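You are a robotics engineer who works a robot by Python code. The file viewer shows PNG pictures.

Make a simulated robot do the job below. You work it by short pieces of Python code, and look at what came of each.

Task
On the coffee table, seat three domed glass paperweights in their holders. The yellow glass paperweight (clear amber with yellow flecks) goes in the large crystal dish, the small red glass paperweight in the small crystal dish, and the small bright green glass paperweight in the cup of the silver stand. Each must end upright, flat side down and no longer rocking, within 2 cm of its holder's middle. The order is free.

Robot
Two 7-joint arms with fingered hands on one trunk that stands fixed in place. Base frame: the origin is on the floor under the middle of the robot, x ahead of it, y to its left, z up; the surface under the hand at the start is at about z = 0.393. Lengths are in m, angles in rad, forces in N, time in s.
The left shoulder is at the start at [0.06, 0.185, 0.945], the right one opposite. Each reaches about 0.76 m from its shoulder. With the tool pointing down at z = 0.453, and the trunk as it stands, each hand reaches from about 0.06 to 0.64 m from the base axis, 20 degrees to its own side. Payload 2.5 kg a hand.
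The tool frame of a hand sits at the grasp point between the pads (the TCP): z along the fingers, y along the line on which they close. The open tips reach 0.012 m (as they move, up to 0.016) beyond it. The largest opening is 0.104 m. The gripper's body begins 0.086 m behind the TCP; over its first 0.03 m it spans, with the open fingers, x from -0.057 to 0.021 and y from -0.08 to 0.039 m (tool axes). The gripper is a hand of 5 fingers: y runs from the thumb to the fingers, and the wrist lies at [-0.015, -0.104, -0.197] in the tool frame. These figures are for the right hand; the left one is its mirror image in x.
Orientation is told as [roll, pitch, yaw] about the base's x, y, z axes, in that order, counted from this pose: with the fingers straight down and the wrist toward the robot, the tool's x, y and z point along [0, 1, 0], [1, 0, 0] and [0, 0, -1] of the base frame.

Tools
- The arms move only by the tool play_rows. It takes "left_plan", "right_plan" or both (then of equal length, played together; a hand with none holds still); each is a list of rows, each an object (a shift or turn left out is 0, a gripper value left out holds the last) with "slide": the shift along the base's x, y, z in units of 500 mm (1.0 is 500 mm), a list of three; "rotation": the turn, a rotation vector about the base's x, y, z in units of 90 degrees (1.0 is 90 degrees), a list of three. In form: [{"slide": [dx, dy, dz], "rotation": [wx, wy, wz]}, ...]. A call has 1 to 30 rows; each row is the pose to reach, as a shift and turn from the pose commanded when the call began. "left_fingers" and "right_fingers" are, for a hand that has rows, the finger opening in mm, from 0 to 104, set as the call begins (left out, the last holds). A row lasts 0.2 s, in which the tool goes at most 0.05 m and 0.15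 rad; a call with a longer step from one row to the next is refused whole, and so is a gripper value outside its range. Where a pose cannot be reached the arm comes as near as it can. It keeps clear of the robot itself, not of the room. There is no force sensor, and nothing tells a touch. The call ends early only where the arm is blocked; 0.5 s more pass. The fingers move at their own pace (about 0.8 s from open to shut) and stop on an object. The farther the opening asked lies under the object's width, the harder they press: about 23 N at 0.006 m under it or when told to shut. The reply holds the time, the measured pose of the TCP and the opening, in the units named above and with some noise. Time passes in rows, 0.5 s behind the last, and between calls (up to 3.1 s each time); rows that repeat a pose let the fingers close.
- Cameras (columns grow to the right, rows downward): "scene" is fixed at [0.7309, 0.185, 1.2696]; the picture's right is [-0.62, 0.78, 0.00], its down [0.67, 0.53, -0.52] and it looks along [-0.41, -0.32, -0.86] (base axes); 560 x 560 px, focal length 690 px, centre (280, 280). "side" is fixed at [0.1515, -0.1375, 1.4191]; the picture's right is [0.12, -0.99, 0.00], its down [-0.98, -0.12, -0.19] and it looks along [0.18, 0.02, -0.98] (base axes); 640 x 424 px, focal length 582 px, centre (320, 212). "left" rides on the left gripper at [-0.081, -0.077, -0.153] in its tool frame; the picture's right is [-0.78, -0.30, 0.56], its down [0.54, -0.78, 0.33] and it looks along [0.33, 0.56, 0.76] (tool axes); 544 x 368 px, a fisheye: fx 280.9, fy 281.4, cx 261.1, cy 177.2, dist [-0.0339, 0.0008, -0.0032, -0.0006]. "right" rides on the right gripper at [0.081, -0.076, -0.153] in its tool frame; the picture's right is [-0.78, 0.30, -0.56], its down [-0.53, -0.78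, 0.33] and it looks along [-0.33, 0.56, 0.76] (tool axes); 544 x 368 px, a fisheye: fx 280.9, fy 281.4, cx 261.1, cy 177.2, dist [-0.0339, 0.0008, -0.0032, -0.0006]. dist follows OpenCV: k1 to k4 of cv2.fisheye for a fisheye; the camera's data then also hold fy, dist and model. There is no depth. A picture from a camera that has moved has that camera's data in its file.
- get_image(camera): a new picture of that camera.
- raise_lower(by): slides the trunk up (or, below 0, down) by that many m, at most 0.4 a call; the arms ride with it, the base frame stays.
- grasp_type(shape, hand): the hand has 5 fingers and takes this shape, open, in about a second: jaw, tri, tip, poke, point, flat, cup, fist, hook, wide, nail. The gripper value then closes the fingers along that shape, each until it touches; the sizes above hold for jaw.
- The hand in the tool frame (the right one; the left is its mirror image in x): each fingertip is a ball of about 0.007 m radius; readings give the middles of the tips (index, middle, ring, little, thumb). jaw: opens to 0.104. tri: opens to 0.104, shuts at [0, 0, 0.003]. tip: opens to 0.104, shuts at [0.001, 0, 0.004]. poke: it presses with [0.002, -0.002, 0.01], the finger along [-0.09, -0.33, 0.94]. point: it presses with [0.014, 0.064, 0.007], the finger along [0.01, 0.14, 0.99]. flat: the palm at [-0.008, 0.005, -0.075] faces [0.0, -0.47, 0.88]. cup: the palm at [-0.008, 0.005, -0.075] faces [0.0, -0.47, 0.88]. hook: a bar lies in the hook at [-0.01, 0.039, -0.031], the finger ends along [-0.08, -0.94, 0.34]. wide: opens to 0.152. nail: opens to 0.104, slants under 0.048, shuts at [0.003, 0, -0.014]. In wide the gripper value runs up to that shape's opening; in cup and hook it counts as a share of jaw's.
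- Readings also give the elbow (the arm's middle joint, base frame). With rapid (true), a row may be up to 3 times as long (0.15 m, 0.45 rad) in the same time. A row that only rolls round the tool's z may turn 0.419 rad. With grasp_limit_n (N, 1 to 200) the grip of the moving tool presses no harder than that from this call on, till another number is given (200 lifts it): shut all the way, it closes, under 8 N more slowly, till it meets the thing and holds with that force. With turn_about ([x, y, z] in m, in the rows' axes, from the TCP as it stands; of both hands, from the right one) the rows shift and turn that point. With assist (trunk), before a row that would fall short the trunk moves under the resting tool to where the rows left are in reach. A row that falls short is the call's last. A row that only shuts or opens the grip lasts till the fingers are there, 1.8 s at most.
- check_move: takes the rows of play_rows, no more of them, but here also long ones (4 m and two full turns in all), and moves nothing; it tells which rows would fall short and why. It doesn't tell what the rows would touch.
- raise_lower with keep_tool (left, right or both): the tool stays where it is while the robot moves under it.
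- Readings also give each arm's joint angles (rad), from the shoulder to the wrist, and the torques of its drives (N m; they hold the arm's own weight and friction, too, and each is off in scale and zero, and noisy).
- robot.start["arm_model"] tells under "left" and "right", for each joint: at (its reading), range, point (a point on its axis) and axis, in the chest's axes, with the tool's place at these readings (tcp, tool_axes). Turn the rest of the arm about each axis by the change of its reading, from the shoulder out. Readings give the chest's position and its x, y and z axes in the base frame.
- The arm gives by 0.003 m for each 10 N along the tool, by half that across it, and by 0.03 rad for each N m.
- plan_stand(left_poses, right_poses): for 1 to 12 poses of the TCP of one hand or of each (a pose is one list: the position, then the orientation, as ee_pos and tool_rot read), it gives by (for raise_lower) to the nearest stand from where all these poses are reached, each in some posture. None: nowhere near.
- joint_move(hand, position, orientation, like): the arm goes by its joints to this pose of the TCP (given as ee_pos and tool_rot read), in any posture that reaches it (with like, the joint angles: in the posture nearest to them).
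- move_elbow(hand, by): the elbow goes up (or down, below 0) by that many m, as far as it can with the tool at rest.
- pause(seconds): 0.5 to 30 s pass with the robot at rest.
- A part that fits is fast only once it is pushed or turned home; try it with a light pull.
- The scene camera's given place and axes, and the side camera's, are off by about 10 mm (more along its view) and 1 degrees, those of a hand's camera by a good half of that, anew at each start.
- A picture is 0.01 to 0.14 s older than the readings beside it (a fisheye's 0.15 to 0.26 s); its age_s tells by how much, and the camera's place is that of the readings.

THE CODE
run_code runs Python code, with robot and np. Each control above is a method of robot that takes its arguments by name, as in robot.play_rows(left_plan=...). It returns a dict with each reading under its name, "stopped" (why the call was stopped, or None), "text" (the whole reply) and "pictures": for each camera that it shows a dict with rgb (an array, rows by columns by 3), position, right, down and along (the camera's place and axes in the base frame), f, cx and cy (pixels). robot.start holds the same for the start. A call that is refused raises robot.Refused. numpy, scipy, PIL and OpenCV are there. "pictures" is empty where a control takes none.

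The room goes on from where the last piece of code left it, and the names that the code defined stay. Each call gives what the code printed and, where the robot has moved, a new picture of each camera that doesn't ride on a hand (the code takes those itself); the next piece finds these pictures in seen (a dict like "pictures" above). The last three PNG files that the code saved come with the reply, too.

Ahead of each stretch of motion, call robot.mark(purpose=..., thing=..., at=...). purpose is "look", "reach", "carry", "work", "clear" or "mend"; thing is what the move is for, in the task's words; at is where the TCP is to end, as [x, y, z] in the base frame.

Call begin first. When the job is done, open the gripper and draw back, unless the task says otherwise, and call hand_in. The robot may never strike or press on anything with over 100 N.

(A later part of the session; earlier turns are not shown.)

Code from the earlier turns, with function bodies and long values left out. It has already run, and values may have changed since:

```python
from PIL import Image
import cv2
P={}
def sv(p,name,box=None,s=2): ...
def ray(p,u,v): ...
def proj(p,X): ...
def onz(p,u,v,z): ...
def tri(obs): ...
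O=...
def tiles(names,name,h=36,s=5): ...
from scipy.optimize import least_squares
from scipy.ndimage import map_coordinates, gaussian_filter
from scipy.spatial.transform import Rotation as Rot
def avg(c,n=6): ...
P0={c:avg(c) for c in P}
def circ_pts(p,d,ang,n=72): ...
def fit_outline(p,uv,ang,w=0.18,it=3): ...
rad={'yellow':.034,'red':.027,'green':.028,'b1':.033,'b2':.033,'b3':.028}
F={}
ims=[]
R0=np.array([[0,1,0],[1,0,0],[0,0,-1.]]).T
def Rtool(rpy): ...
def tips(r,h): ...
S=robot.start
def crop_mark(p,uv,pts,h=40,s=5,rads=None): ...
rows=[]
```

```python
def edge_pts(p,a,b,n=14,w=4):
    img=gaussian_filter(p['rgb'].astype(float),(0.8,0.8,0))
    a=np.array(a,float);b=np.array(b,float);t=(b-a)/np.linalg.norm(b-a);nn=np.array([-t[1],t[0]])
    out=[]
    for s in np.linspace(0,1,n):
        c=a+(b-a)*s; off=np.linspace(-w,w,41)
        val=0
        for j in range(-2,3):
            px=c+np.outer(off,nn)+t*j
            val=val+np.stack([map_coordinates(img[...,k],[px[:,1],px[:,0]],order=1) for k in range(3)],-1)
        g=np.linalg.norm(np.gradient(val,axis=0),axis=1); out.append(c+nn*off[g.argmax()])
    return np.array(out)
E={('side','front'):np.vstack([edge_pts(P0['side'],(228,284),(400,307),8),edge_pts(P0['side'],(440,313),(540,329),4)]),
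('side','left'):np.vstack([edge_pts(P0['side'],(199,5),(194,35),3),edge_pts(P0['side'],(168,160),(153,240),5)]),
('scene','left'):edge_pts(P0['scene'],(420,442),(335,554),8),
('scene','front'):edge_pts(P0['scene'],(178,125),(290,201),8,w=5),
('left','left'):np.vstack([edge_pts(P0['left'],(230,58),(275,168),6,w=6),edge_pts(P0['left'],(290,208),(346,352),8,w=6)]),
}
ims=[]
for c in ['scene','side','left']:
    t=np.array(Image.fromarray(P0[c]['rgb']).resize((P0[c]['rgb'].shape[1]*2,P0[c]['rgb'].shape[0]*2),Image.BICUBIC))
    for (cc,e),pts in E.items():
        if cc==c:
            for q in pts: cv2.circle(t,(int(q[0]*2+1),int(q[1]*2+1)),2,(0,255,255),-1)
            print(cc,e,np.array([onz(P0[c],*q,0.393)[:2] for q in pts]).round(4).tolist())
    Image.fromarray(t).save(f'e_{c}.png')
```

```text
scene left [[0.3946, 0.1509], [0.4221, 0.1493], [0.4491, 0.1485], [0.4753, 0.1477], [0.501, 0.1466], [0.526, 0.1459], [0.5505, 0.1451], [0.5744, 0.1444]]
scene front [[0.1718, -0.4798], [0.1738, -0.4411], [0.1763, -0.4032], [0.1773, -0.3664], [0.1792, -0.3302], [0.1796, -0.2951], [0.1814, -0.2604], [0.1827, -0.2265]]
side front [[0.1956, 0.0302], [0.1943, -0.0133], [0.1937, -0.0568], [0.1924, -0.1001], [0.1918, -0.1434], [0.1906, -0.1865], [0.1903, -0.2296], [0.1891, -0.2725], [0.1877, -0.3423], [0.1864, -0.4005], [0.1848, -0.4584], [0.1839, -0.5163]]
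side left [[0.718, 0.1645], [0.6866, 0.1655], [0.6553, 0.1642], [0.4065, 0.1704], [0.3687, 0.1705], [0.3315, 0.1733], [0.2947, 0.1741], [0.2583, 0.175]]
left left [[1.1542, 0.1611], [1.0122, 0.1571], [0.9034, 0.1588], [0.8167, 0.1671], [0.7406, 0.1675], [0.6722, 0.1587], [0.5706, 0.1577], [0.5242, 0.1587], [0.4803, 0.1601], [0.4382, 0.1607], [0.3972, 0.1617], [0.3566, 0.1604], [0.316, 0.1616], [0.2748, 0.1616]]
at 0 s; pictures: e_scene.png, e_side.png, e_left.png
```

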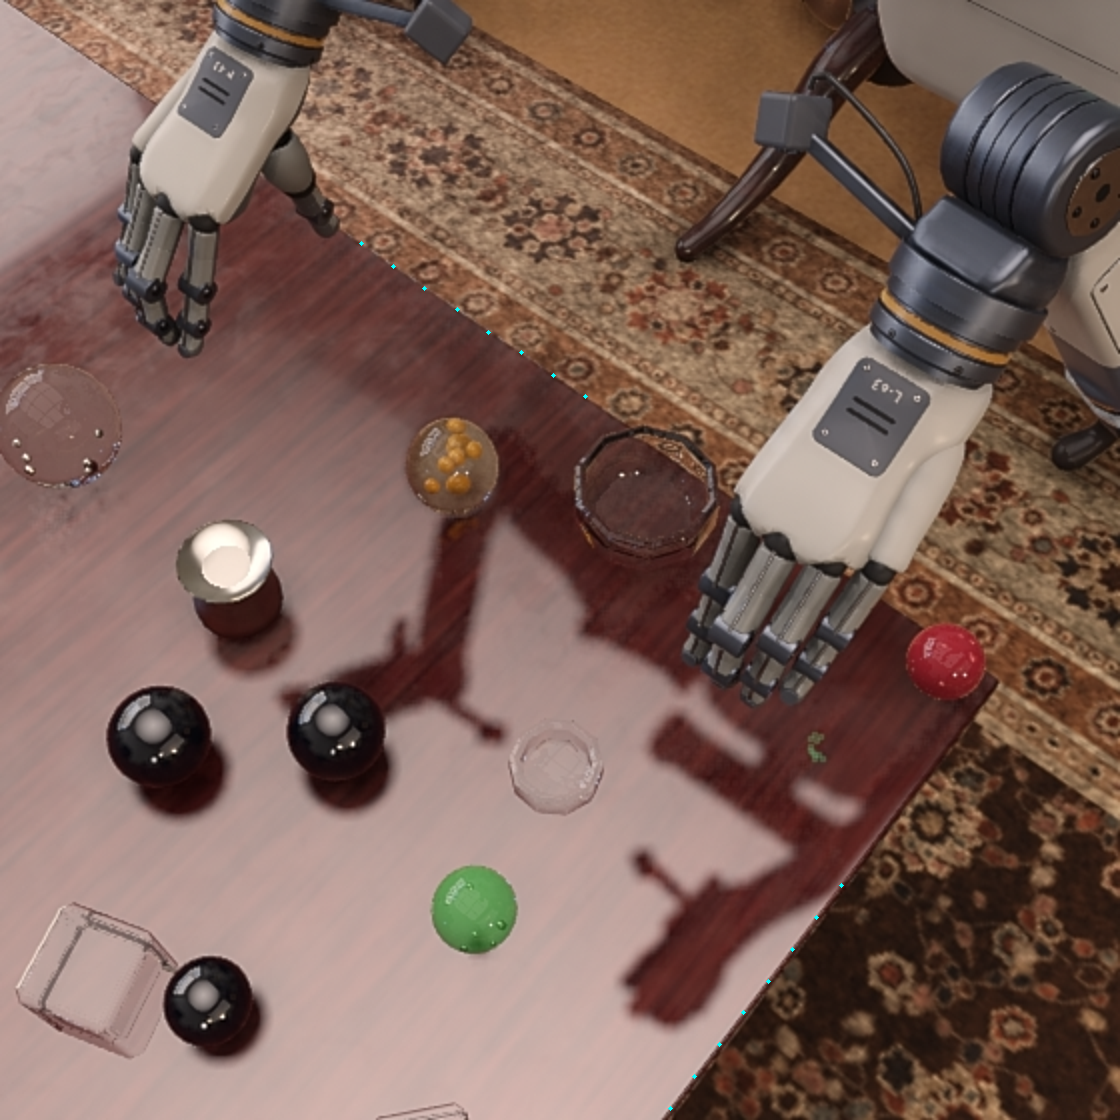

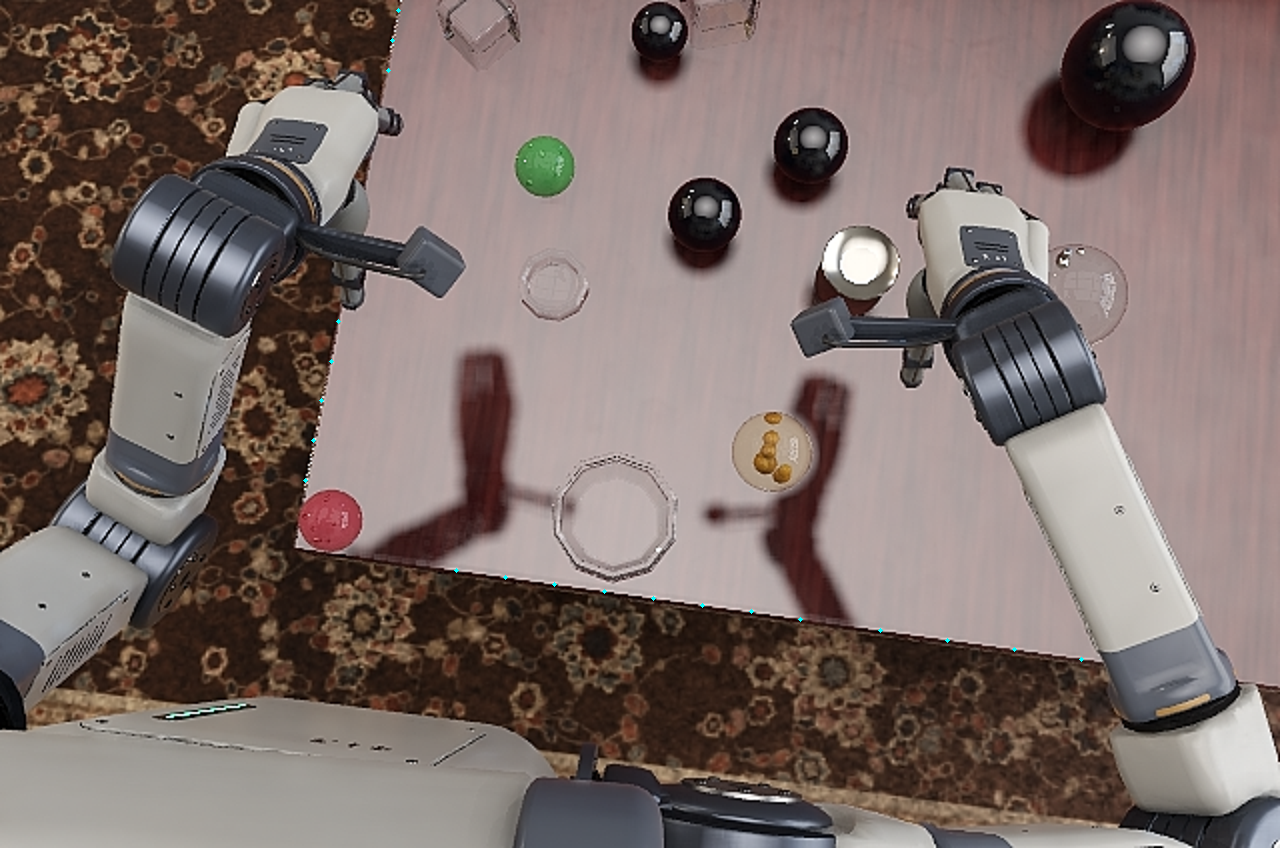

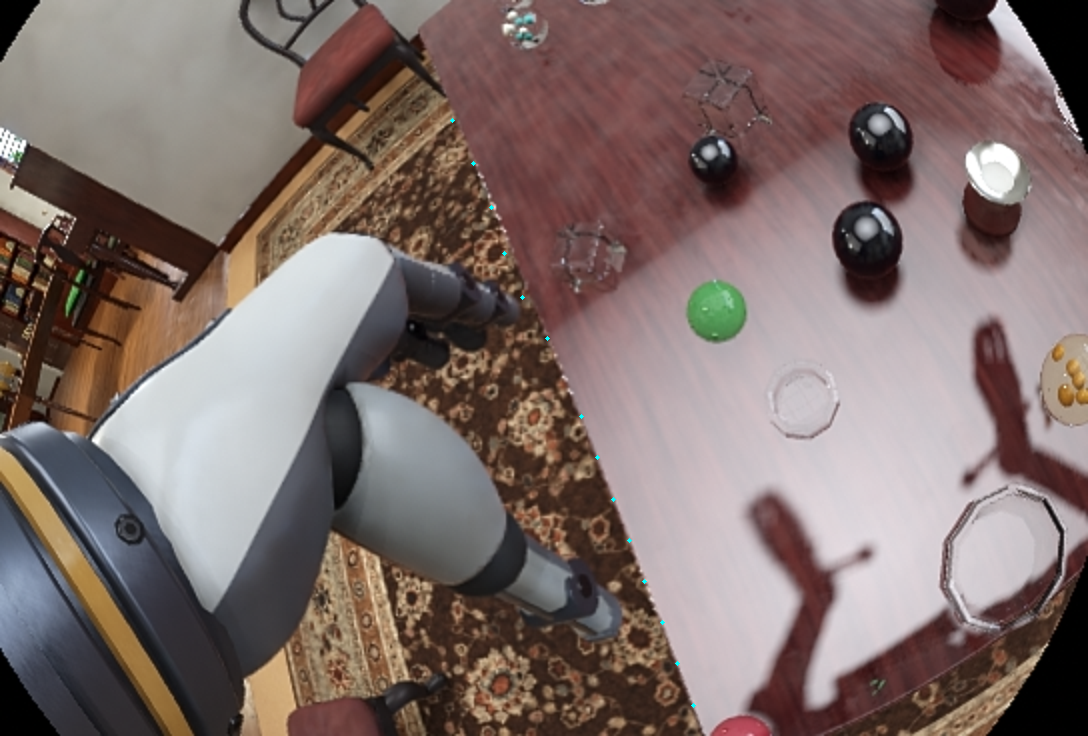

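```python
E['left','left']=E['left','left'][5:]
def corr(p,x):
    q=dict(p); B=np.stack([p['right'],p['down'],p['along']],1)
    U,_,Vt=np.linalg.svd(B);B=U@Vt
    q['position']=p['position']+B@x[:3]
    B2=B@Rot.from_rotvec(x[3:6]).as_matrix()
    q['right'],q['down'],q['along']=B2.T
    return q
cams=['scene','side','left','right']
# views: name -> (camera, picture)
V={c:(c,P0[c]) for c in cams}
sph=list(rad)
SO=[(k,c,F[k,c]) for (k,c) in F]
TO=[('scene',S,'left',0,(346.3,326),2),('scene',S,'right',0,(94.8,171.9),1.2),('scene',S,'right',4,(163.5,111.7),1.2),
('side',S,'left',4,(176,148.8),1.2),('side',S,'right',4,(455.3,188.2),1.2),('side',S,'left',0,(196,61.8),2),('side',S,'right',0,(457.2,103.8),2),
('left',S,'left',0,(251,154.2),2),('left',S,'left',4,(299.3,308.8),2),('right',S,'right',0,(270.8,162.2),2),('right',S,'right',4,(224.2,308),2)]
PO={'cupfloor':[('scene',(68+178/4-.5,237+186/4-.5)),('side',(387+(523-352)/4-.5,87+180/4-.5)),('left',(455+(878-704)/4-.5,42+184/4-.5)),('right',(148+(1228-1056)/4-.5,154+180/4-.5))]}
def unpack(x):
    C={c:x[6*i:6*i+6] for i,c in enumerate(cams)};i=24
    Sp={k:x[i+4*j:i+4*j+4] for j,k in enumerate(sph)};i+=4*len(sph)
    Pt={k:x[i+3*j:i+3*j+3] for j,k in enumerate(PO)};i+=3*len(PO)
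    return C,Sp,Pt,x[i:i+4],x[i+4:i+7],x[i+7:i+10]
def res(x,verbose=False):
    C,Sp,Pt,tb,oi,ot=unpack(x); Q={v:corr(p,C[c]) for v,(c,p) in V.items()}; r=[]
    for c in cams:
        s=1 if c in('scene','side') else 0.55
        r+=list(C[c]/(s*np.array([.007,.007,.016,.012,.012,.012])))
    for k,v,f in SO:
        X=Sp[k][:3]; e=proj(Q[v],X)[0]-f[:2]; ea=(np.arcsin(Sp[k][3]/np.linalg.norm(X-Q[v]['position']))-f[2])*Q[v]['f']
        r+=list(e/0.4)+[ea/0.3]
        if verbose: print(k,v,e.round(2),round(ea,2))
    for k,obs in PO.items():
        for v,uv in obs:
            e=proj(Q[v],Pt[k])[0]-uv; r+=list(e/0.6)
            if verbose: print(k,v,e.round(2))
    for v,st,h,i,uv,sg in TO:
        o=np.array(oi if i<4 else ot)*([1,1,1] if h=='right' else [-1,1,1])
        e=proj(Q[v],tips(st,h)[i]+Rtool(st[h+'_tool_rot'])@o)[0]-uv; r+=list(e/sg)
        if verbose: print('tip',v,h,i,e.round(2))
    r+=list(oi/0.002)+list(ot/0.002)
    zt,xf,yl,th=tb; r.append((zt-0.393)/0.003)
    for (v,e),pts in E.items():
        W=np.array([onz(Q[v],*q,zt) for q in pts])
        d=W[:,0]*np.cos(th)+W[:,1]*np.sin(th)-xf if e=='front' else -W[:,0]*np.sin(th)+W[:,1]*np.cos(th)-yl
        r+=list(d/0.004)
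        if verbose: print(v,e,(d*1000).round(1))
    for k in ['b1','b2','b3']: r.append((Sp[k][2]-Sp[k][3]-zt+0.001)/0.003)
    return np.array(r)
x0=np.concatenate([np.zeros(24)]+[[*tri([(P0[c],uv) for c,uv in O[k].items()])[0],rad[k]] for k in sph]+[[.49,-.287,.46],[.393,.19,.16,0],np.zeros(6)])
sol=least_squares(res,x0,x_scale=0.01,loss='soft_l1',f_scale=2)
res(sol.x,True); C,Sp,Pt,tb,oi,ot=unpack(sol.x)
np.set_printoptions(precision=4,suppress=True,linewidth=160)
sd=unpack(np.sqrt(np.diag(np.linalg.inv(sol.jac.T@sol.jac))))
for k in C: print(k,C[k])
for k in Sp: print(k,Sp[k],sd[1][k])
print(Pt,tb,oi,ot,sol.cost)
```

```text
yellow scene [-0.01  0.04] -0.24
yellow side [0.22 0.02] 0.17
yellow right [-0.15 -0.04] 0.08
red scene [0.09 0.01] -0.05
red side [ 0.1  -0.03] 0.07
green scene [0.02 0.  ] 0.01
green side [-0.03 -0.17] -0.05
green left [0.14 0.04] 0.06
green right [-0.03  0.02] -0.03
b1 scene [-0.28 -0.16] -0.05
b1 side [-0.06 -0.06] -0.07
b1 left [-0.16  0.41] 0.16
b1 right [ 0.02 -0.02] -0.01
b2 scene [-0.    0.06] -0.16
b2 side [-0.11  0.03] -0.09
b2 left [ 0.02 -0.31] 0.0
b2 right [-0.1   0.14] 0.29
b3 scene [0.03 0.06] -0.31
b3 side [-0.12  0.01] -0.05
b3 left [ 0.05 -0.19] 0.31
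b3 right [0.   0.13] 0.24
cupfloor scene [0.27 0.05]
cupfloor side [0.05 0.46]
cupfloor left [-0.1   0.25]
cupfloor right [ 0.7  -0.45]
tip scene left 0 [ 1.56 -0.81]
tip scene right 0 [-0.13  0.4 ]
tip scene right 4 [-0.23 -0.28]
tip side left 4 [-0.26 -0.49]
tip side right 4 [-0.21  0.17]
tip side left 0 [-0.51 -0.08]
tip side right 0 [0.47 0.79]
tip left left 0 [-0.76  0.22]
tip left left 4 [ 0.36 -0.99]
tip right right 0 [-0.47 -0.61]
tip right right 4 [0.43 0.67]
side front [ 0.2 -0.2  0.2 -0.2  0.1 -0.3  0.4  0.   0.1  0.1 -0.3  0. ]
side left [ 0.7  1.1 -0.9 -0.3 -1.   0.9  1.   1. ]
scene left [ 0.7 -0.   0.   0.  -0.2 -0.1 -0.1 -0.1]
scene front [-0.5 -0.1  0.8  0.2  0.5 -0.5 -0.2 -0.3]
left left [ 0.8 -1.3 -0.9  0.   0.2  0.7 -1.1 -0.3 -0.7]
scene [ 0.0023  0.0018 -0.0154 -0.0139  0.002  -0.0193]
side [ 0.0009 -0.0016  0.0037  0.0038  0.0018 -0.0054]
left [-0.0032  0.0032  0.0028  0.0003 -0.0028  0.0068]
right [ 0.0026 -0.0018 -0.0066 -0.0034  0.0029 -0.0016]
yellow [ 0.3326 -0.232   0.4302  0.0345] [0.0019 0.0013 0.0027 0.0004]
red [0.2287 0.137  0.4166 0.0269] [0.0024 0.002  0.0033 0.0004]
green [ 0.5712 -0.0012  0.4194  0.0271] [0.0022 0.0013 0.0025 0.0003]
b1 [ 0.541  -0.1505  0.4255  0.0324] [0.002  0.0011 0.0024 0.0003]
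b2 [ 0.6184 -0.2386  0.4251  0.0332] [0.0023 0.0015 0.0024 0.0003]
b3 [ 0.717  -0.0888  0.4191  0.0258] [0.0027 0.0014 0.0026 0.0003]
{'cupfloor': array([ 0.5046, -0.2899,  0.4431])} [ 0.3935  0.2004  0.1745 -0.0159] [0.0014 0.0008 0.0004] [ 0.0008 -0.0011  0.0008] 13.108872986672514
at 0 s; pictures: none, as the robot has not moved
```

```python
Q={v:corr(p,C[c]) for v,(c,p) in V.items()}
def big(p,uv,h,s,enh=True):
    u,v=int(uv[0])-h,int(uv[1])-h
    t=np.array(Image.fromarray(p['rgb']).crop((u,v,u+2*h,v+2*h)).resize((2*h*s,2*h*s),Image.BICUBIC))
    if enh:
        f=t.astype(float); m=gaussian_filter(f,(6*s,6*s,0)); t=np.clip(128+(f-m)*enh+(m-128)*0.5,0,255).astype(np.uint8)
    cv2.putText(t,f'{u},{v}',(2,14),0,0.5,(255,255,0),1)
    return t,u,v
def grid4(k,h,s,enh,name):
    ts=[big(Q[c],O[k][c],h,s,enh)[0] for c in cams]
    Image.fromarray(np.vstack([np.hstack(ts[:2]),np.hstack(ts[2:])])).save(name)
grid4('small',30,10,4,'a.png'); grid4('large',50,6,2.5,'b.png'); grid4('stand',40,8,0,'c.png')
```

```text
at 0 s; pictures: a.png, b.png, c.png
```

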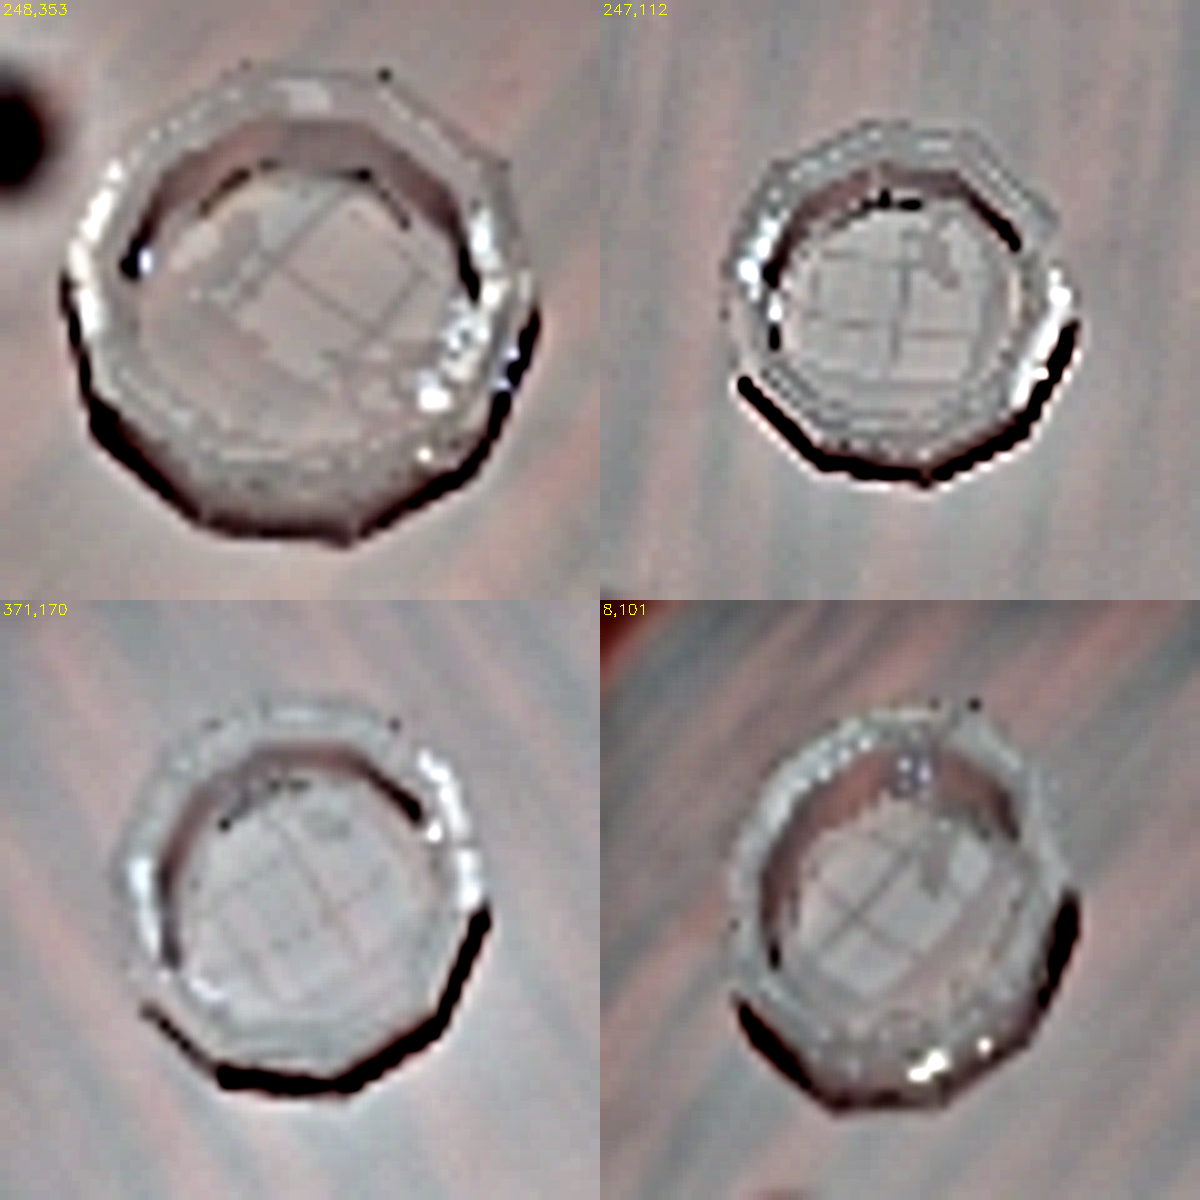

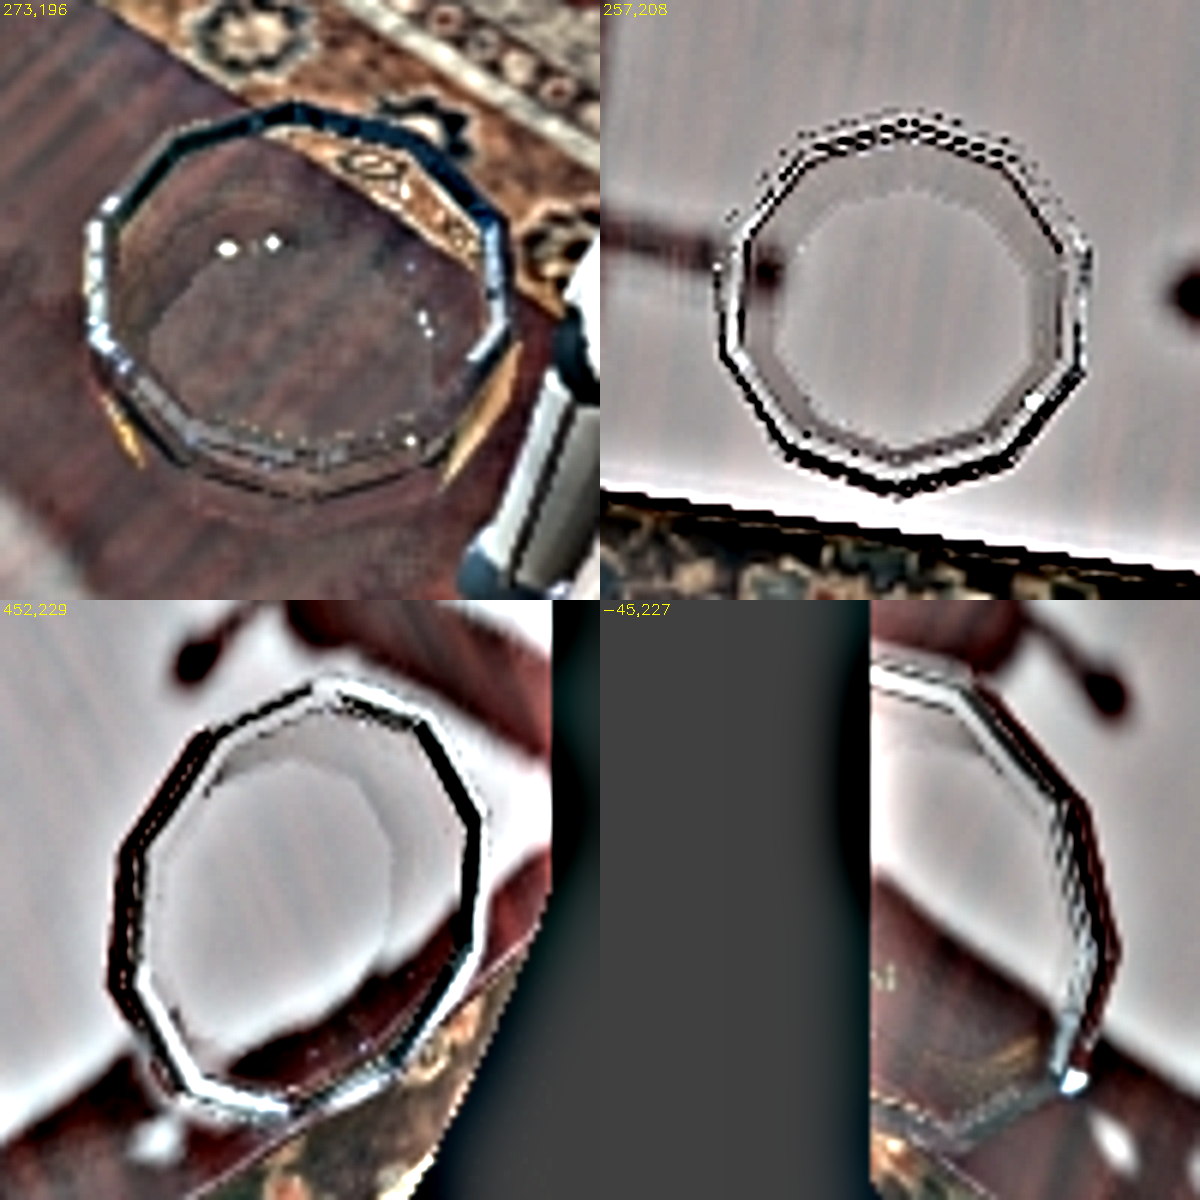

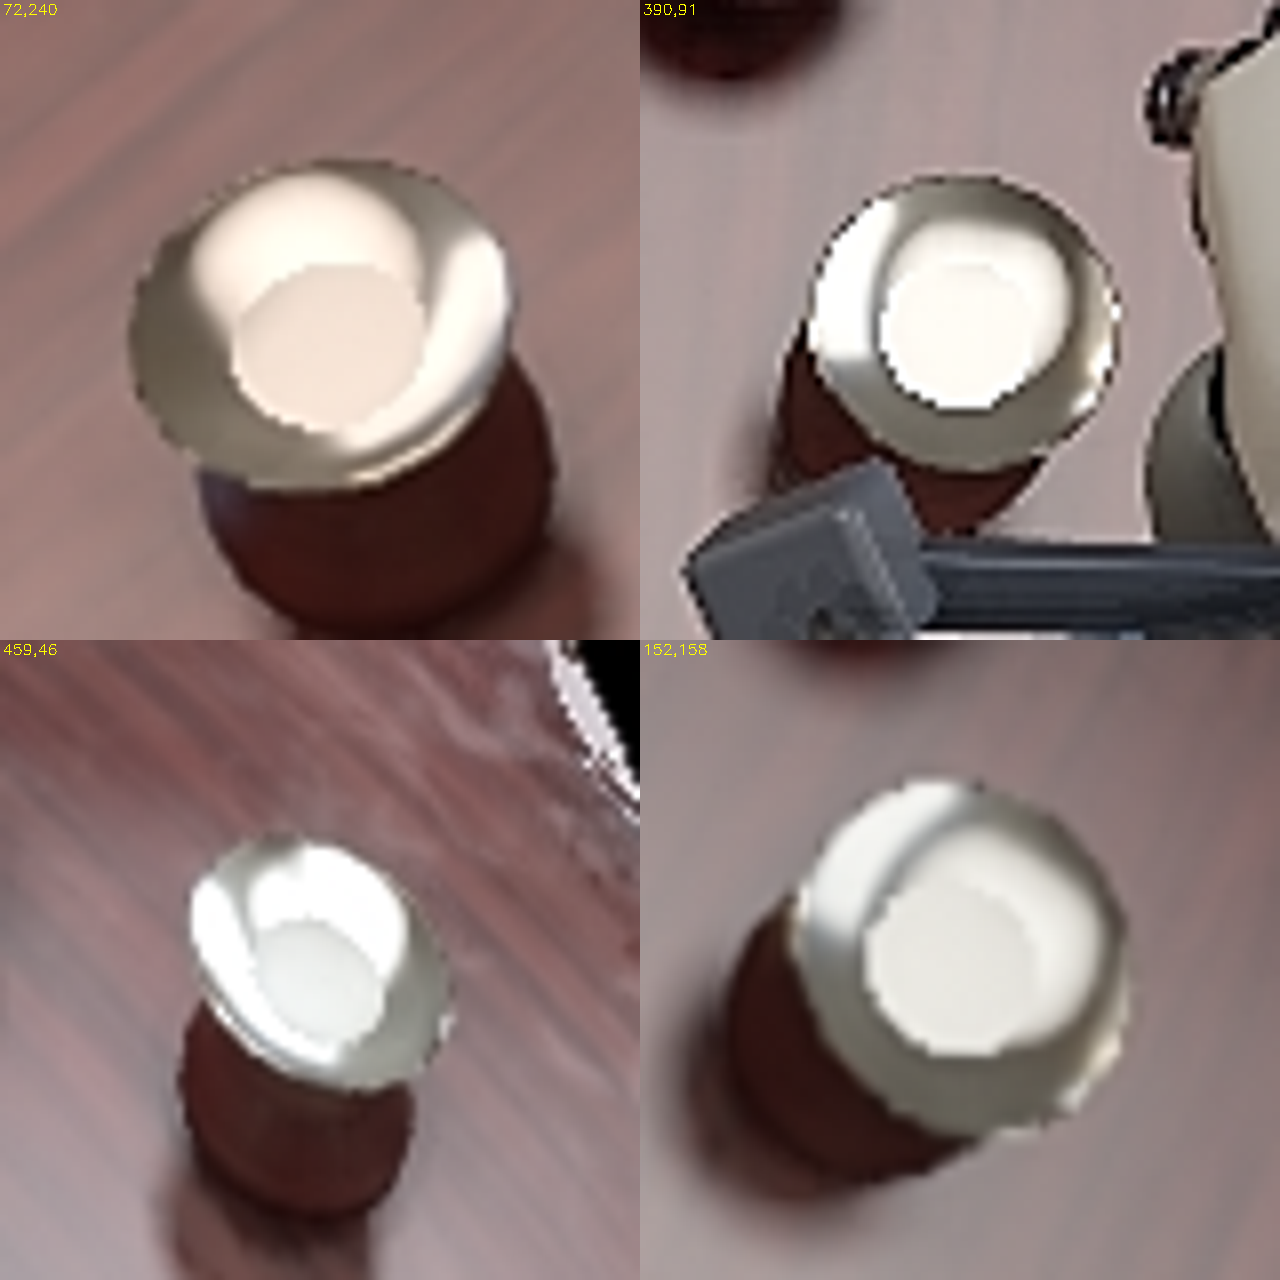

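```python
def T(org,s,off,pts): return [((x-off[0])/s-.5+org[0],(y-off[1])/s-.5+org[1]) for x,y in pts]
def ring(obs,x0,name,zfix=None):
    def f(x):
        z=x[2] if zfix is None else zfix
        return np.array([np.linalg.norm(onz(Q[c],*q,z)[:2]-x[:2])-x[3] for c,pts in obs for q in pts]+[1e-4*(x[2]-z)])*1000
    s=least_squares(f,x0,x_scale=.01); print(name,s.x,'rms',s.fun.std().round(2)); return s.x
cuprim=ring([('scene',T((72,240),8,(0,0),[(130,345),(170,240),(330,160),(460,195),(514,290),(470,410),(300,490),(180,455)])),
('side',T((390,91),8,(640,0),[(808,320),(850,215),(960,175),(1080,225),(1120,315),(1080,420),(965,472),(860,430)])),
('left',T((459,46),8,(0,640),[(190,915),(280,836),(380,880),(453,1000),(370,1090),(240,1030)])),
('right',T((152,158),8,(640,640),[(790,920),(850,820),(940,780),(1070,840),(1130,980),(1080,1100),(1000,1137),(860,1080)]))],[.5,-.29,.455,.03],'cup rim')
cupfl=ring([('scene',T((72,240),8,(0,0),[(232,350),(270,285),(340,262),(405,290),(425,345),(390,405),(320,432),(255,400)])),
('side',T((390,91),8,(640,0),[(880,335),(905,280),(960,260),(1020,290),(1035,340),(1010,390),(958,410),(900,385)])),
('left',T((459,46),8,(0,640),[(255,960),(300,918),(360,940),(386,1000),(345,1050),(285,1025)])),
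('right',T((152,158),8,(640,640),[(864,960),(890,900),(945,878),(1010,905),(1040,975),(1020,1035),(960,1057),(890,1025)]))],[.5,-.29,.445,.02],'cup floor')
lrim=ring([('scene',T((273,196),6,(0,0),[(290,102),(420,128),(505,215),(512,330),(168,130),(88,220),(88,340)])),
('side',T((257,208),6,(600,0),[(908,108),(1025,148),(1092,248),(1085,375),(1015,468),(900,498),(787,460),(718,358),(718,235),(790,142)])),
('left',T((452,229),6,(0,600),[(325,672),(430,705),(492,818),(487,955),(402,1080),(285,1125),(170,1095),(107,990),(115,845),(200,728)]))],[.26,-.11,.43,.055],'large rim')
lfl=ring([('scene',T((273,196),6,(0,0),[(150,340),(200,275),(290,250),(385,275),(432,345)])),
('side',T((257,208),6,(600,0),[(905,190),(985,215),(1032,285),(1030,360),(985,425),(900,450),(820,420),(775,355),(780,280),(828,215)])),
('left',T((452,229),6,(0,600),[(290,757),(358,780),(392,850),(385,950),(215,790)]))],[.26,-.11,.40,.04],'large floor')
srim=ring([('scene',T((248,353),10,(0,0),[(245,66),(385,75),(503,165),(533,290),(122,155),(68,270)])),
('side',T((247,112),10,(600,0),[(868,122),(975,135),(1058,215),(775,165),(725,270)])),
('left',T((371,170),10,(0,600),[(290,695),(397,720),(470,800),(180,745),(122,860)])),
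('right',T((8,101),10,(600,600),[(975,705),(865,710),(770,790),(730,900),(1050,775)]))],[.465,-.03,.41,.03],'small rim')
sb=ring([('scene',T((248,353),10,(0,0),[(92,432),(200,530),(348,547),(480,478)])),
('side',T((247,112),10,(600,0),[(738,385),(815,470),(928,490),(1030,440),(1080,330)])),
('left',T((371,170),10,(0,600),[(140,1012),(220,1088),(350,1097),(447,1035),(492,912)])),
('right',T((8,101),10,(600,600),[(735,1005),(830,1112),(945,1107),(1035,1045),(1082,910)]))],[.465,-.03,.395,.03],'small base')
si=ring([('scene',T((248,353),10,(0,0),[(250,122),(365,125),(455,195),(480,290),(160,180),(122,270),(230,445),(340,452)])),
('side',T((247,112),10,(600,0),[(875,165),(960,175),(1020,240),(800,200),(765,280)])),
('left',T((371,170),10,(0,600),[(280,742),(365,755),(425,815),(195,790),(160,880),(168,965)])),
('right',T((8,101),10,(600,600),[(960,750),(870,752),(790,820),(760,900),(1015,815)]))],[.465,-.03,.41,.025],'small inner rim')
sf=ring([('scene',T((248,353),10,(0,0),[(265,168),(365,175),(190,220),(420,235),(145,290)])),
('side',T((247,112),10,(600,0),[(885,198),(960,205),(810,230),(780,310)])),
('left',T((371,170),10,(0,600),[(290,782),(360,790),(220,828),(180,900)])),
('right',T((8,101),10,(600,600),[(880,800),(950,800),(815,860),(795,920)]))],[.465,-.03,.40,.02],'small floor')
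```

```text
cup rim [ 0.5037 -0.2894  0.4515  0.0333] rms 0.77
cup floor [ 0.5036 -0.2898  0.4434  0.0171] rms 0.51
large rim [ 0.2605 -0.1056  0.4402  0.0554] rms 1.48
large floor [ 0.2594 -0.1055  0.3975  0.0384] rms 0.58
small rim [ 0.4629 -0.0244  0.4231  0.0309] rms 0.8
small base [ 0.4625 -0.024   0.4063  0.0323] rms 0.3
small inner rim [ 0.4627 -0.024   0.421   0.0241] rms 0.4
small floor [ 0.463  -0.024   0.4108  0.0208] rms 0.86
at 0 s; pictures: none, as the robot has not moved
```

```python
SP={}
for (k,c) in F:
    X=Sp[k][:3];dist=np.linalg.norm(X-Q[c]['position'])
    x,pts,e=fit_outline(P0[c],F[k,c][:2],F[k,c][2],w=0.14,it=1); SP[k,c]=pts
def rays(p,pts):
    pts=np.asarray(pts,float)
    if p.get('model')=='fisheye':
        K=np.array([[p['f'],0,p['cx']],[0,p['fy'],p['cy']],[0,0,1.]])
        xy=cv2.fisheye.undistortPoints(pts[None].copy(),K,np.array(p['dist']).reshape(4,1))[0]
    else: xy=(pts-[p['cx'],p['cy']])/p['f']
    d=p['along']+np.outer(xy[:,0],p['right'])+np.outer(xy[:,1],p['down'])
    return d/np.linalg.norm(d,axis=1)[:,None]
def sres(p,pts,x):
    s=np.array([1,1,x[3]/x[4]]); d=rays(p,pts)*s; d/=np.linalg.norm(d,axis=1)[:,None]; o=(x[:3]-p['position'])*s
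    return (np.linalg.norm(np.cross(d,o),axis=1)-x[3])*p['f']/np.linalg.norm(o)
for k in sph:
    s=least_squares(lambda x:np.concatenate([sres(Q[c],pts,x) for (kk,c),pts in SP.items() if kk==k]),[*Sp[k],Sp[k][3]],loss='cauchy',f_scale=.4,x_scale=.01)
    print(k,s.x,np.median(abs(s.fun)).round(2))
L=[[.229,.137,.42,0,0,0],[.229,.137,.52,0,0,0],[.463,-.024,.435,0,0,-.4],[.463,-.024,.53,0,0,-.4]]
Rr=[[.333,-.232,.44,0,0,0.2],[.26,-.105,.44,0,0,.4],[.26,-.105,.53,0,0,.4],[.571,0,.42,0,0,.4],[.504,-.29,.47,0,0,0]]
print(robot.plan_stand(left_poses=L,right_poses=Rr)['text'])
```

```text
yellow [ 0.3325 -0.2321  0.4298  0.0345  0.0364] 0.31
red [ 0.2283  0.1372  0.4167  0.0286 -0.    ] 0.0
green [ 0.5712 -0.0012  0.4194  0.0271  0.0268] 0.17
b1 [ 0.541  -0.1505  0.4265  0.0327  0.0269] 0.3
b2 [ 0.6184 -0.2387  0.4269  0.0336  0.027 ] 0.24
b3 [ 0.7169 -0.089   0.4195  0.0262  0.0211] 0.24
by: None
at 0 s; pictures: scene, side
```

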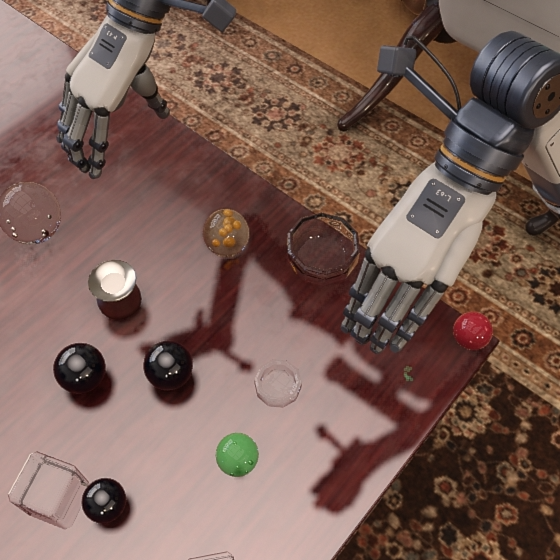

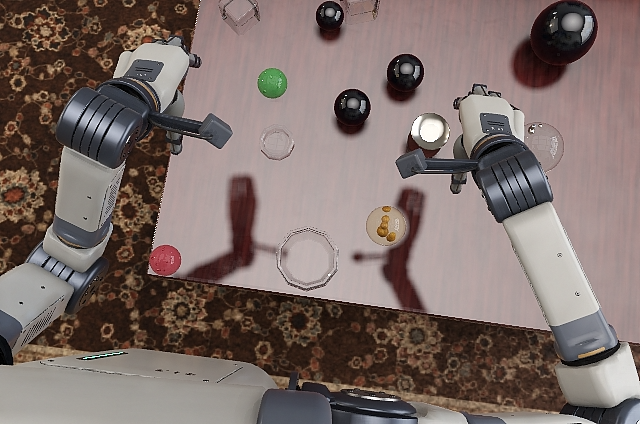

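```python
for p in L: print('L',p,robot.plan_stand(left_poses=[p])['text'])
for p in Rr: print('R',p,robot.plan_stand(right_poses=[p])['text'])
def chk(h,poses,st):
    p0=np.array(st[h+'_ee_pos']);r0=Rot.from_euler('xyz',st[h+'_tool_rot'])
    rows=[{'slide':list((np.array(p[:3])-p0)/.5),'rotation':list((Rot.from_euler('xyz',p[3:])*r0.inv()).as_rotvec()/(np.pi/2))} for p in poses]
    return robot.check_move(**{h+'_plan':rows})['text']
print(chk('left',[L[1],L[0],L[1],L[3],L[2]],S))
print(chk('right',[[.333,-.232,.53,0,0,.2],Rr[0],[.333,-.232,.53,0,0,.2],Rr[2],Rr[1],Rr[2],[.571,0,.52,0,0,.4],Rr[3]],S))
```

```text
L [0.229, 0.137, 0.42, 0, 0, 0] by: 0.0
L [0.229, 0.137, 0.52, 0, 0, 0] by: 0.0
L [0.463, -0.024, 0.435, 0, 0, -0.4] by: -0.1
L [0.463, -0.024, 0.53, 0, 0, -0.4] by: 0.0
R [0.333, -0.232, 0.44, 0, 0, 0.2] by: 0.0
R [0.26, -0.105, 0.44, 0, 0, 0.4] by: 0.0
R [0.26, -0.105, 0.53, 0, 0, 0.4] by: 0.0
R [0.571, 0, 0.42, 0, 0, 0.4] by: -0.3
R [0.504, -0.29, 0.47, 0, 0, 0] by: -0.1
every row is in reach
left fingertips at the last pose, as now bent (base frame): [[0.513, -0.052, 0.433], [0.521, -0.037, 0.432], [0.528, -0.022, 0.436], [0.531, -0.007, 0.455], [0.408, -0.001, 0.434]]
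right hand would fall short: row 8 (row 8: the arm is stretched; short by 0.025 m and 0.0 rad; the last pose is in reach with the trunk moved by -0.15 m; with assist the robot looks for a place from which the rows are in reach)
right fingertips at the last pose, as now bent (base frame): [[0.622, 0.028, 0.418], [0.63, 0.012, 0.417], [0.637, -0.003, 0.421], [0.641, -0.018, 0.44], [0.517, -0.023, 0.419]]
at 0 s; pictures: scene, side
```

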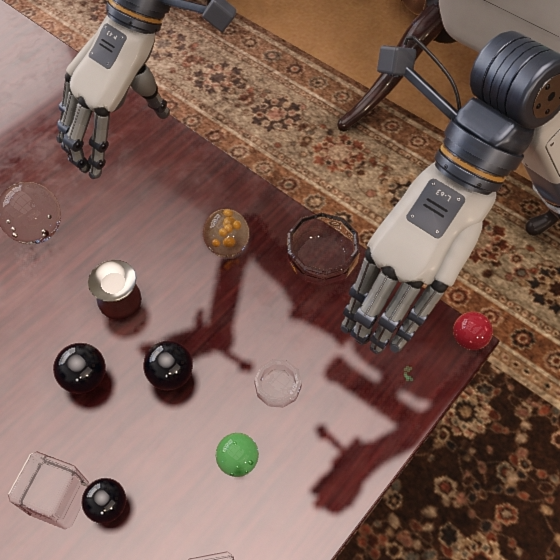

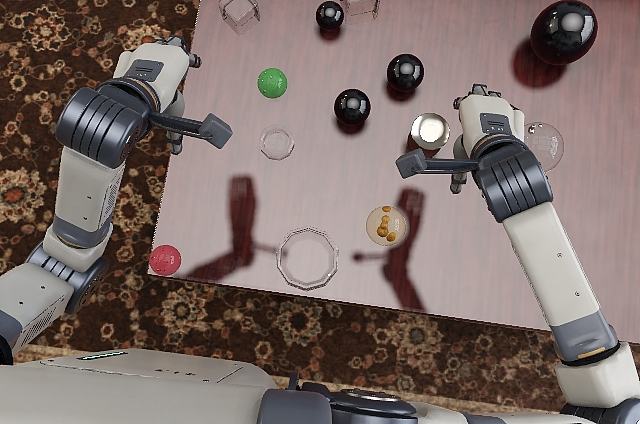

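```python
robot.mark(purpose='reach',thing='small red glass paperweight',at=[0.2287,0.137,0.421])
r=robot.grasp_type(shape='tri',hand='left'); print(r['text'])
st=r
p=robot.get_image(camera='left')['pictures']['left']; sv(p,'a.png',s=2)
```

```text
clock: 0.9
left_ee_pos: [0.4088, 0.0699, 0.7076]
left_tool_rot: [0.0, -0.001, -0.001]
left_width: 0.1022
left_shape: tri
left_fingertips: [[-0.009, 0.0579, 0.0026], [0.0089, 0.0589, 0.0038], [0.0248, -0.0088, -0.05], [0.0369, -0.0094, -0.056], [-0.0005, -0.059, 0.0018]]
left_joint angles: [0.372, 0.014, -0.449, 2.243, -0.115, -1.988, 0.391]
left_joint torques: [7.29, -1.44, 1.13, 2.78, -0.23, 0.69, -0.02]
left_elbow: [0.1746, 0.18, 0.7001]
right_ee_pos: [0.4141, -0.2988, 0.6571]
right_tool_rot: [0.002, 0.0, 0.0]
right_width: 0.1036
right_shape: jaw
right_fingertips: [[0.005, 0.0582, 0.003], [-0.0114, 0.0584, 0.0032], [-0.0281, 0.0589, -0.0001], [-0.0425, 0.0568, -0.0192], [-0.0002, -0.0591, 0.002]]
right_joint angles: [-0.017, 1.159, -0.106, 2.115, 0.808, -1.131, 0.599]
right_joint torques: [5.45, 5.91, 4.48, 2.45, -0.41, 0.61, -0.04]
right_elbow: [0.0775, -0.4309, 0.8334]
trunk travel left (down, up): [-0.34, 0.6]
chest position: [0.0005, 0.0005, 0.9441]
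chest axes: [[1.0, 0.0, 0.0], [0.0, 1.0, 0.0], [0.0, 0.0, 1.0]]
at 1 s; pictures: scene, side, a.png
```

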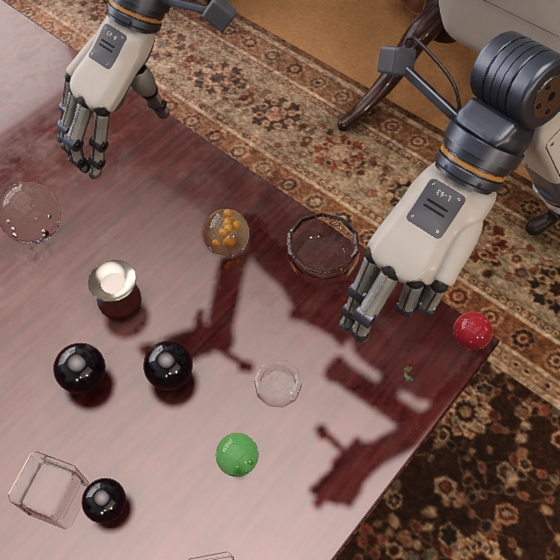

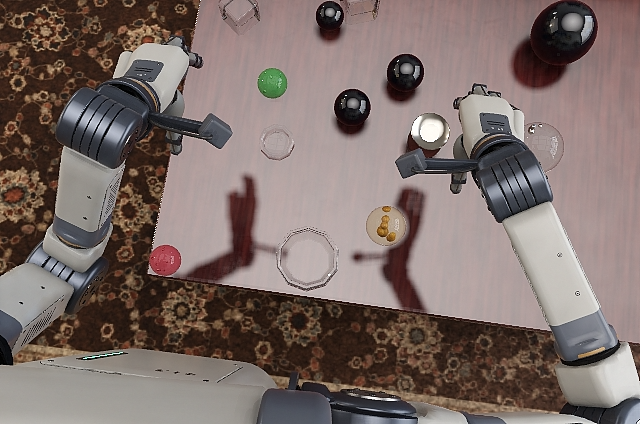

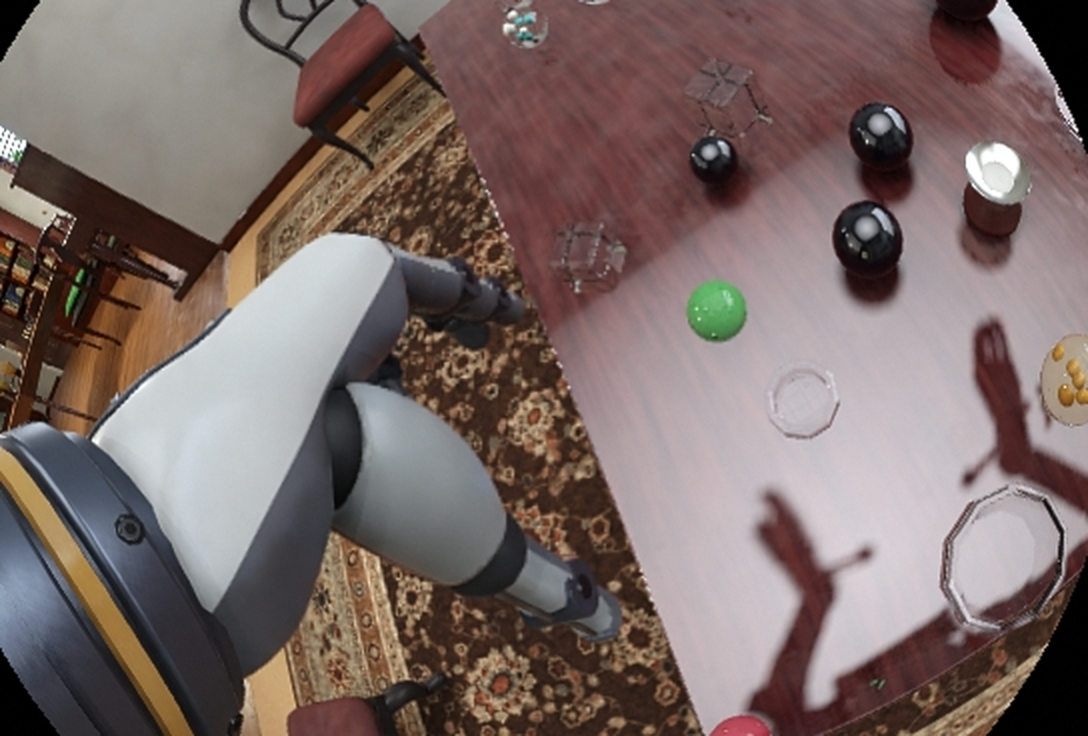

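```python
from scipy.interpolate import PchipInterpolator
CMD={h:np.array([*S[h+'_ee_pos'],0,0,0.]) for h in ['left','right']}
def mkrows(h,wps,n=None,vmax=0.04,ease=True):
    W=np.vstack([CMD[h]]+[np.array(w,float) for w in wps])
    seg=np.maximum(np.linalg.norm(np.diff(W[:,:3],axis=0),axis=1),np.linalg.norm(np.diff(W[:,3:],axis=0),axis=1)*0.33)
    s=np.concatenate([[0],np.cumsum(np.maximum(seg,1e-6))]); f=PchipInterpolator(s,W)
    if n is None: n=int(np.clip(np.ceil(s[-1]*(1.35 if ease else 1)/vmax),2,30))
    t=np.arange(1,n+1)/n
    if ease: t=0.6*(3*t**2-2*t**3)+0.4*t
    X=f(t*s[-1]); r0=Rot.from_euler('xyz',CMD[h][3:])
    return [{'slide':[float(a) for a in (x[:3]-CMD[h][:3])/.5],'rotation':[float(a) for a in (Rot.from_euler('xyz',x[3:])*r0.inv()).as_rotvec()/(np.pi/2)]} for x in X],X
def show(r,h):
    print('stopped',r['stopped'],'t',r['clock'])
    for k in ['ee_pos','tool_rot','width','fingertips','joint angles','joint torques','elbow']: print(h,k,r[h+'_'+k])
    print('chest',r['chest position'])
def go(h,wps,fingers=None,n=None,vmax=0.04,ease=True,**kw):
    global st
    rows,X=mkrows(h,wps,n,vmax,ease)
    c=robot.check_move(**{h+'_plan':rows})['text']
    if 'every row is in reach' not in c: print(c); return None
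    a={h+'_plan':rows}
    if fingers is not None: a[h+'_fingers']=fingers
    st=robot.play_rows(**a,**kw); CMD[h]=X[-1].copy(); show(st,h)
    if st['stopped']: print(st['text'])
    return st
go('left',[[.26,.128,.565,0,0,-.15],[.2287,.137,.49,0,0,-.2]],fingers=80)
pL1=avg('left',4); sv(pL1,'a.png',s=2); st1=st
```

```text
left hand would fall short: row 4, 5, 6 (row 4: joint 4 at its end (1 is at the shoulder); short by 0.013 m and 0.017 rad; another posture of the arm reaches the last pose; with assist the robot looks for a place from which the rows are in reach)
left fingertips at the last pose, as now bent (base frame): [[0.283, 0.116, 0.488], [0.287, 0.134, 0.487], [0.225, 0.163, 0.541], [0.226, 0.175, 0.547], [0.17, 0.148, 0.489]]
at 1 s; pictures: scene, side, a.png
```

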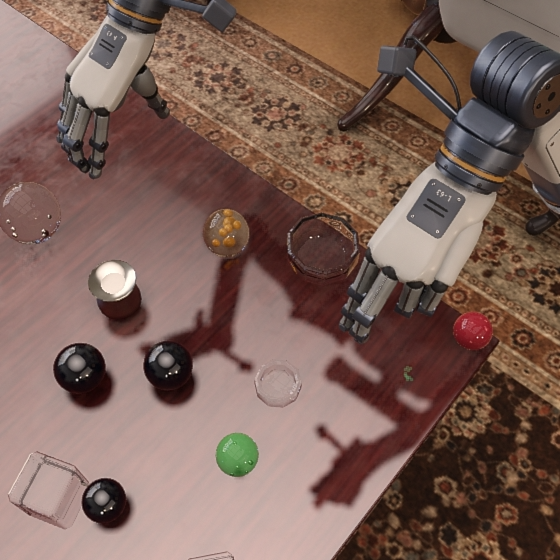

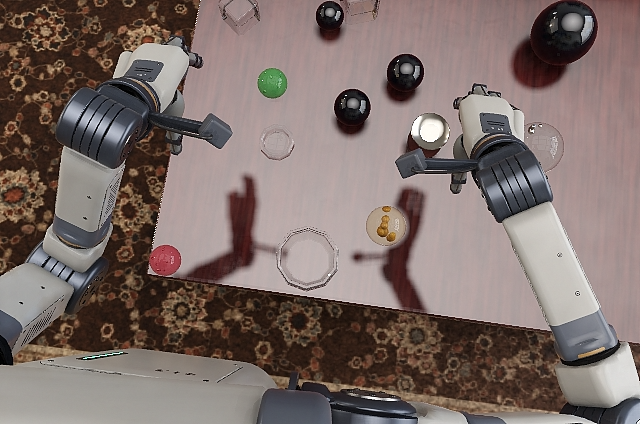

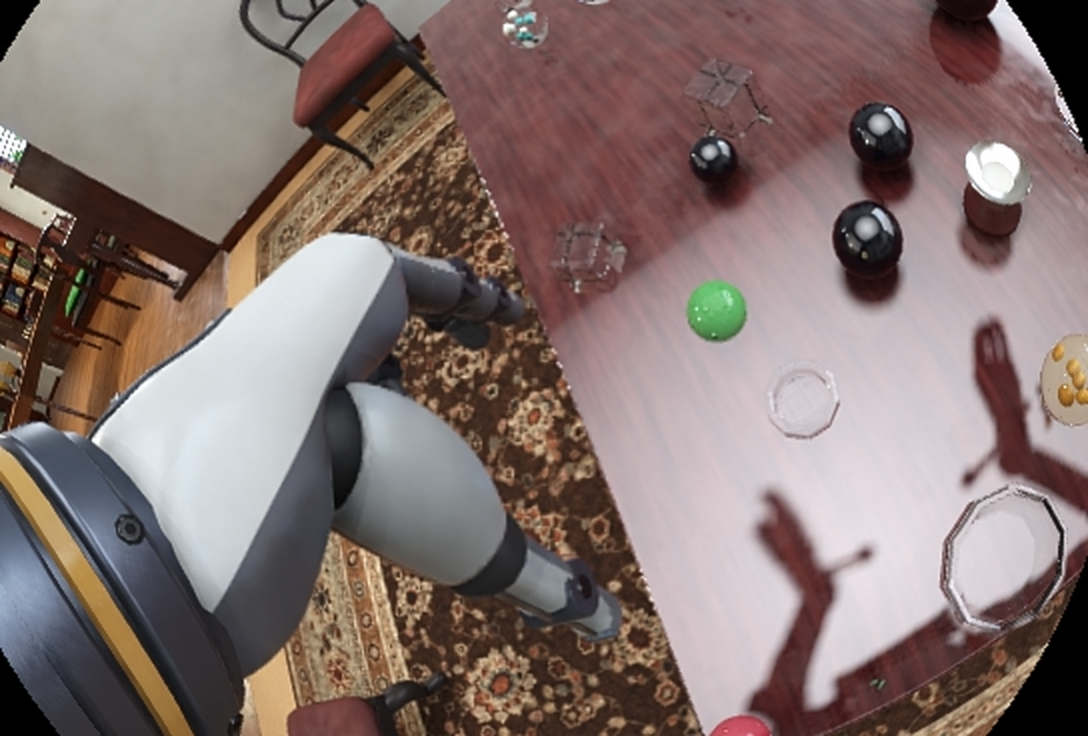

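```python
r=go('left',[[.345,.10,.57,0,0,-.1],[.2287,.137,.485,0,0,-.2]],fingers=80)
if r: pL1=avg('left',4); sv(pL1,'a.png',s=2); st1=st
```

```text
stopped None t 3.6
left ee_pos [0.2276, 0.1387, 0.4844]
left tool_rot [-0.003, -0.001, -0.2]
left width 0.0798
left fingertips [[-0.0089, 0.0476, 0.004], [0.0098, 0.0465, 0.0035], [0.0248, -0.0069, -0.0551], [0.0366, -0.0077, -0.0624], [-0.0002, -0.0478, 0.0027]]
left joint angles [-0.672, 0.593, -0.433, 2.22, -0.25, -0.813, 0.668]
left joint torques [0.05, 1.73, 1.49, 4.42, -0.21, 0.47, -0.03]
left elbow [-0.0713, 0.3291, 0.7559]
chest [0.0005, 0.0005, 0.944]
at 4 s; pictures: scene, side, a.png
```

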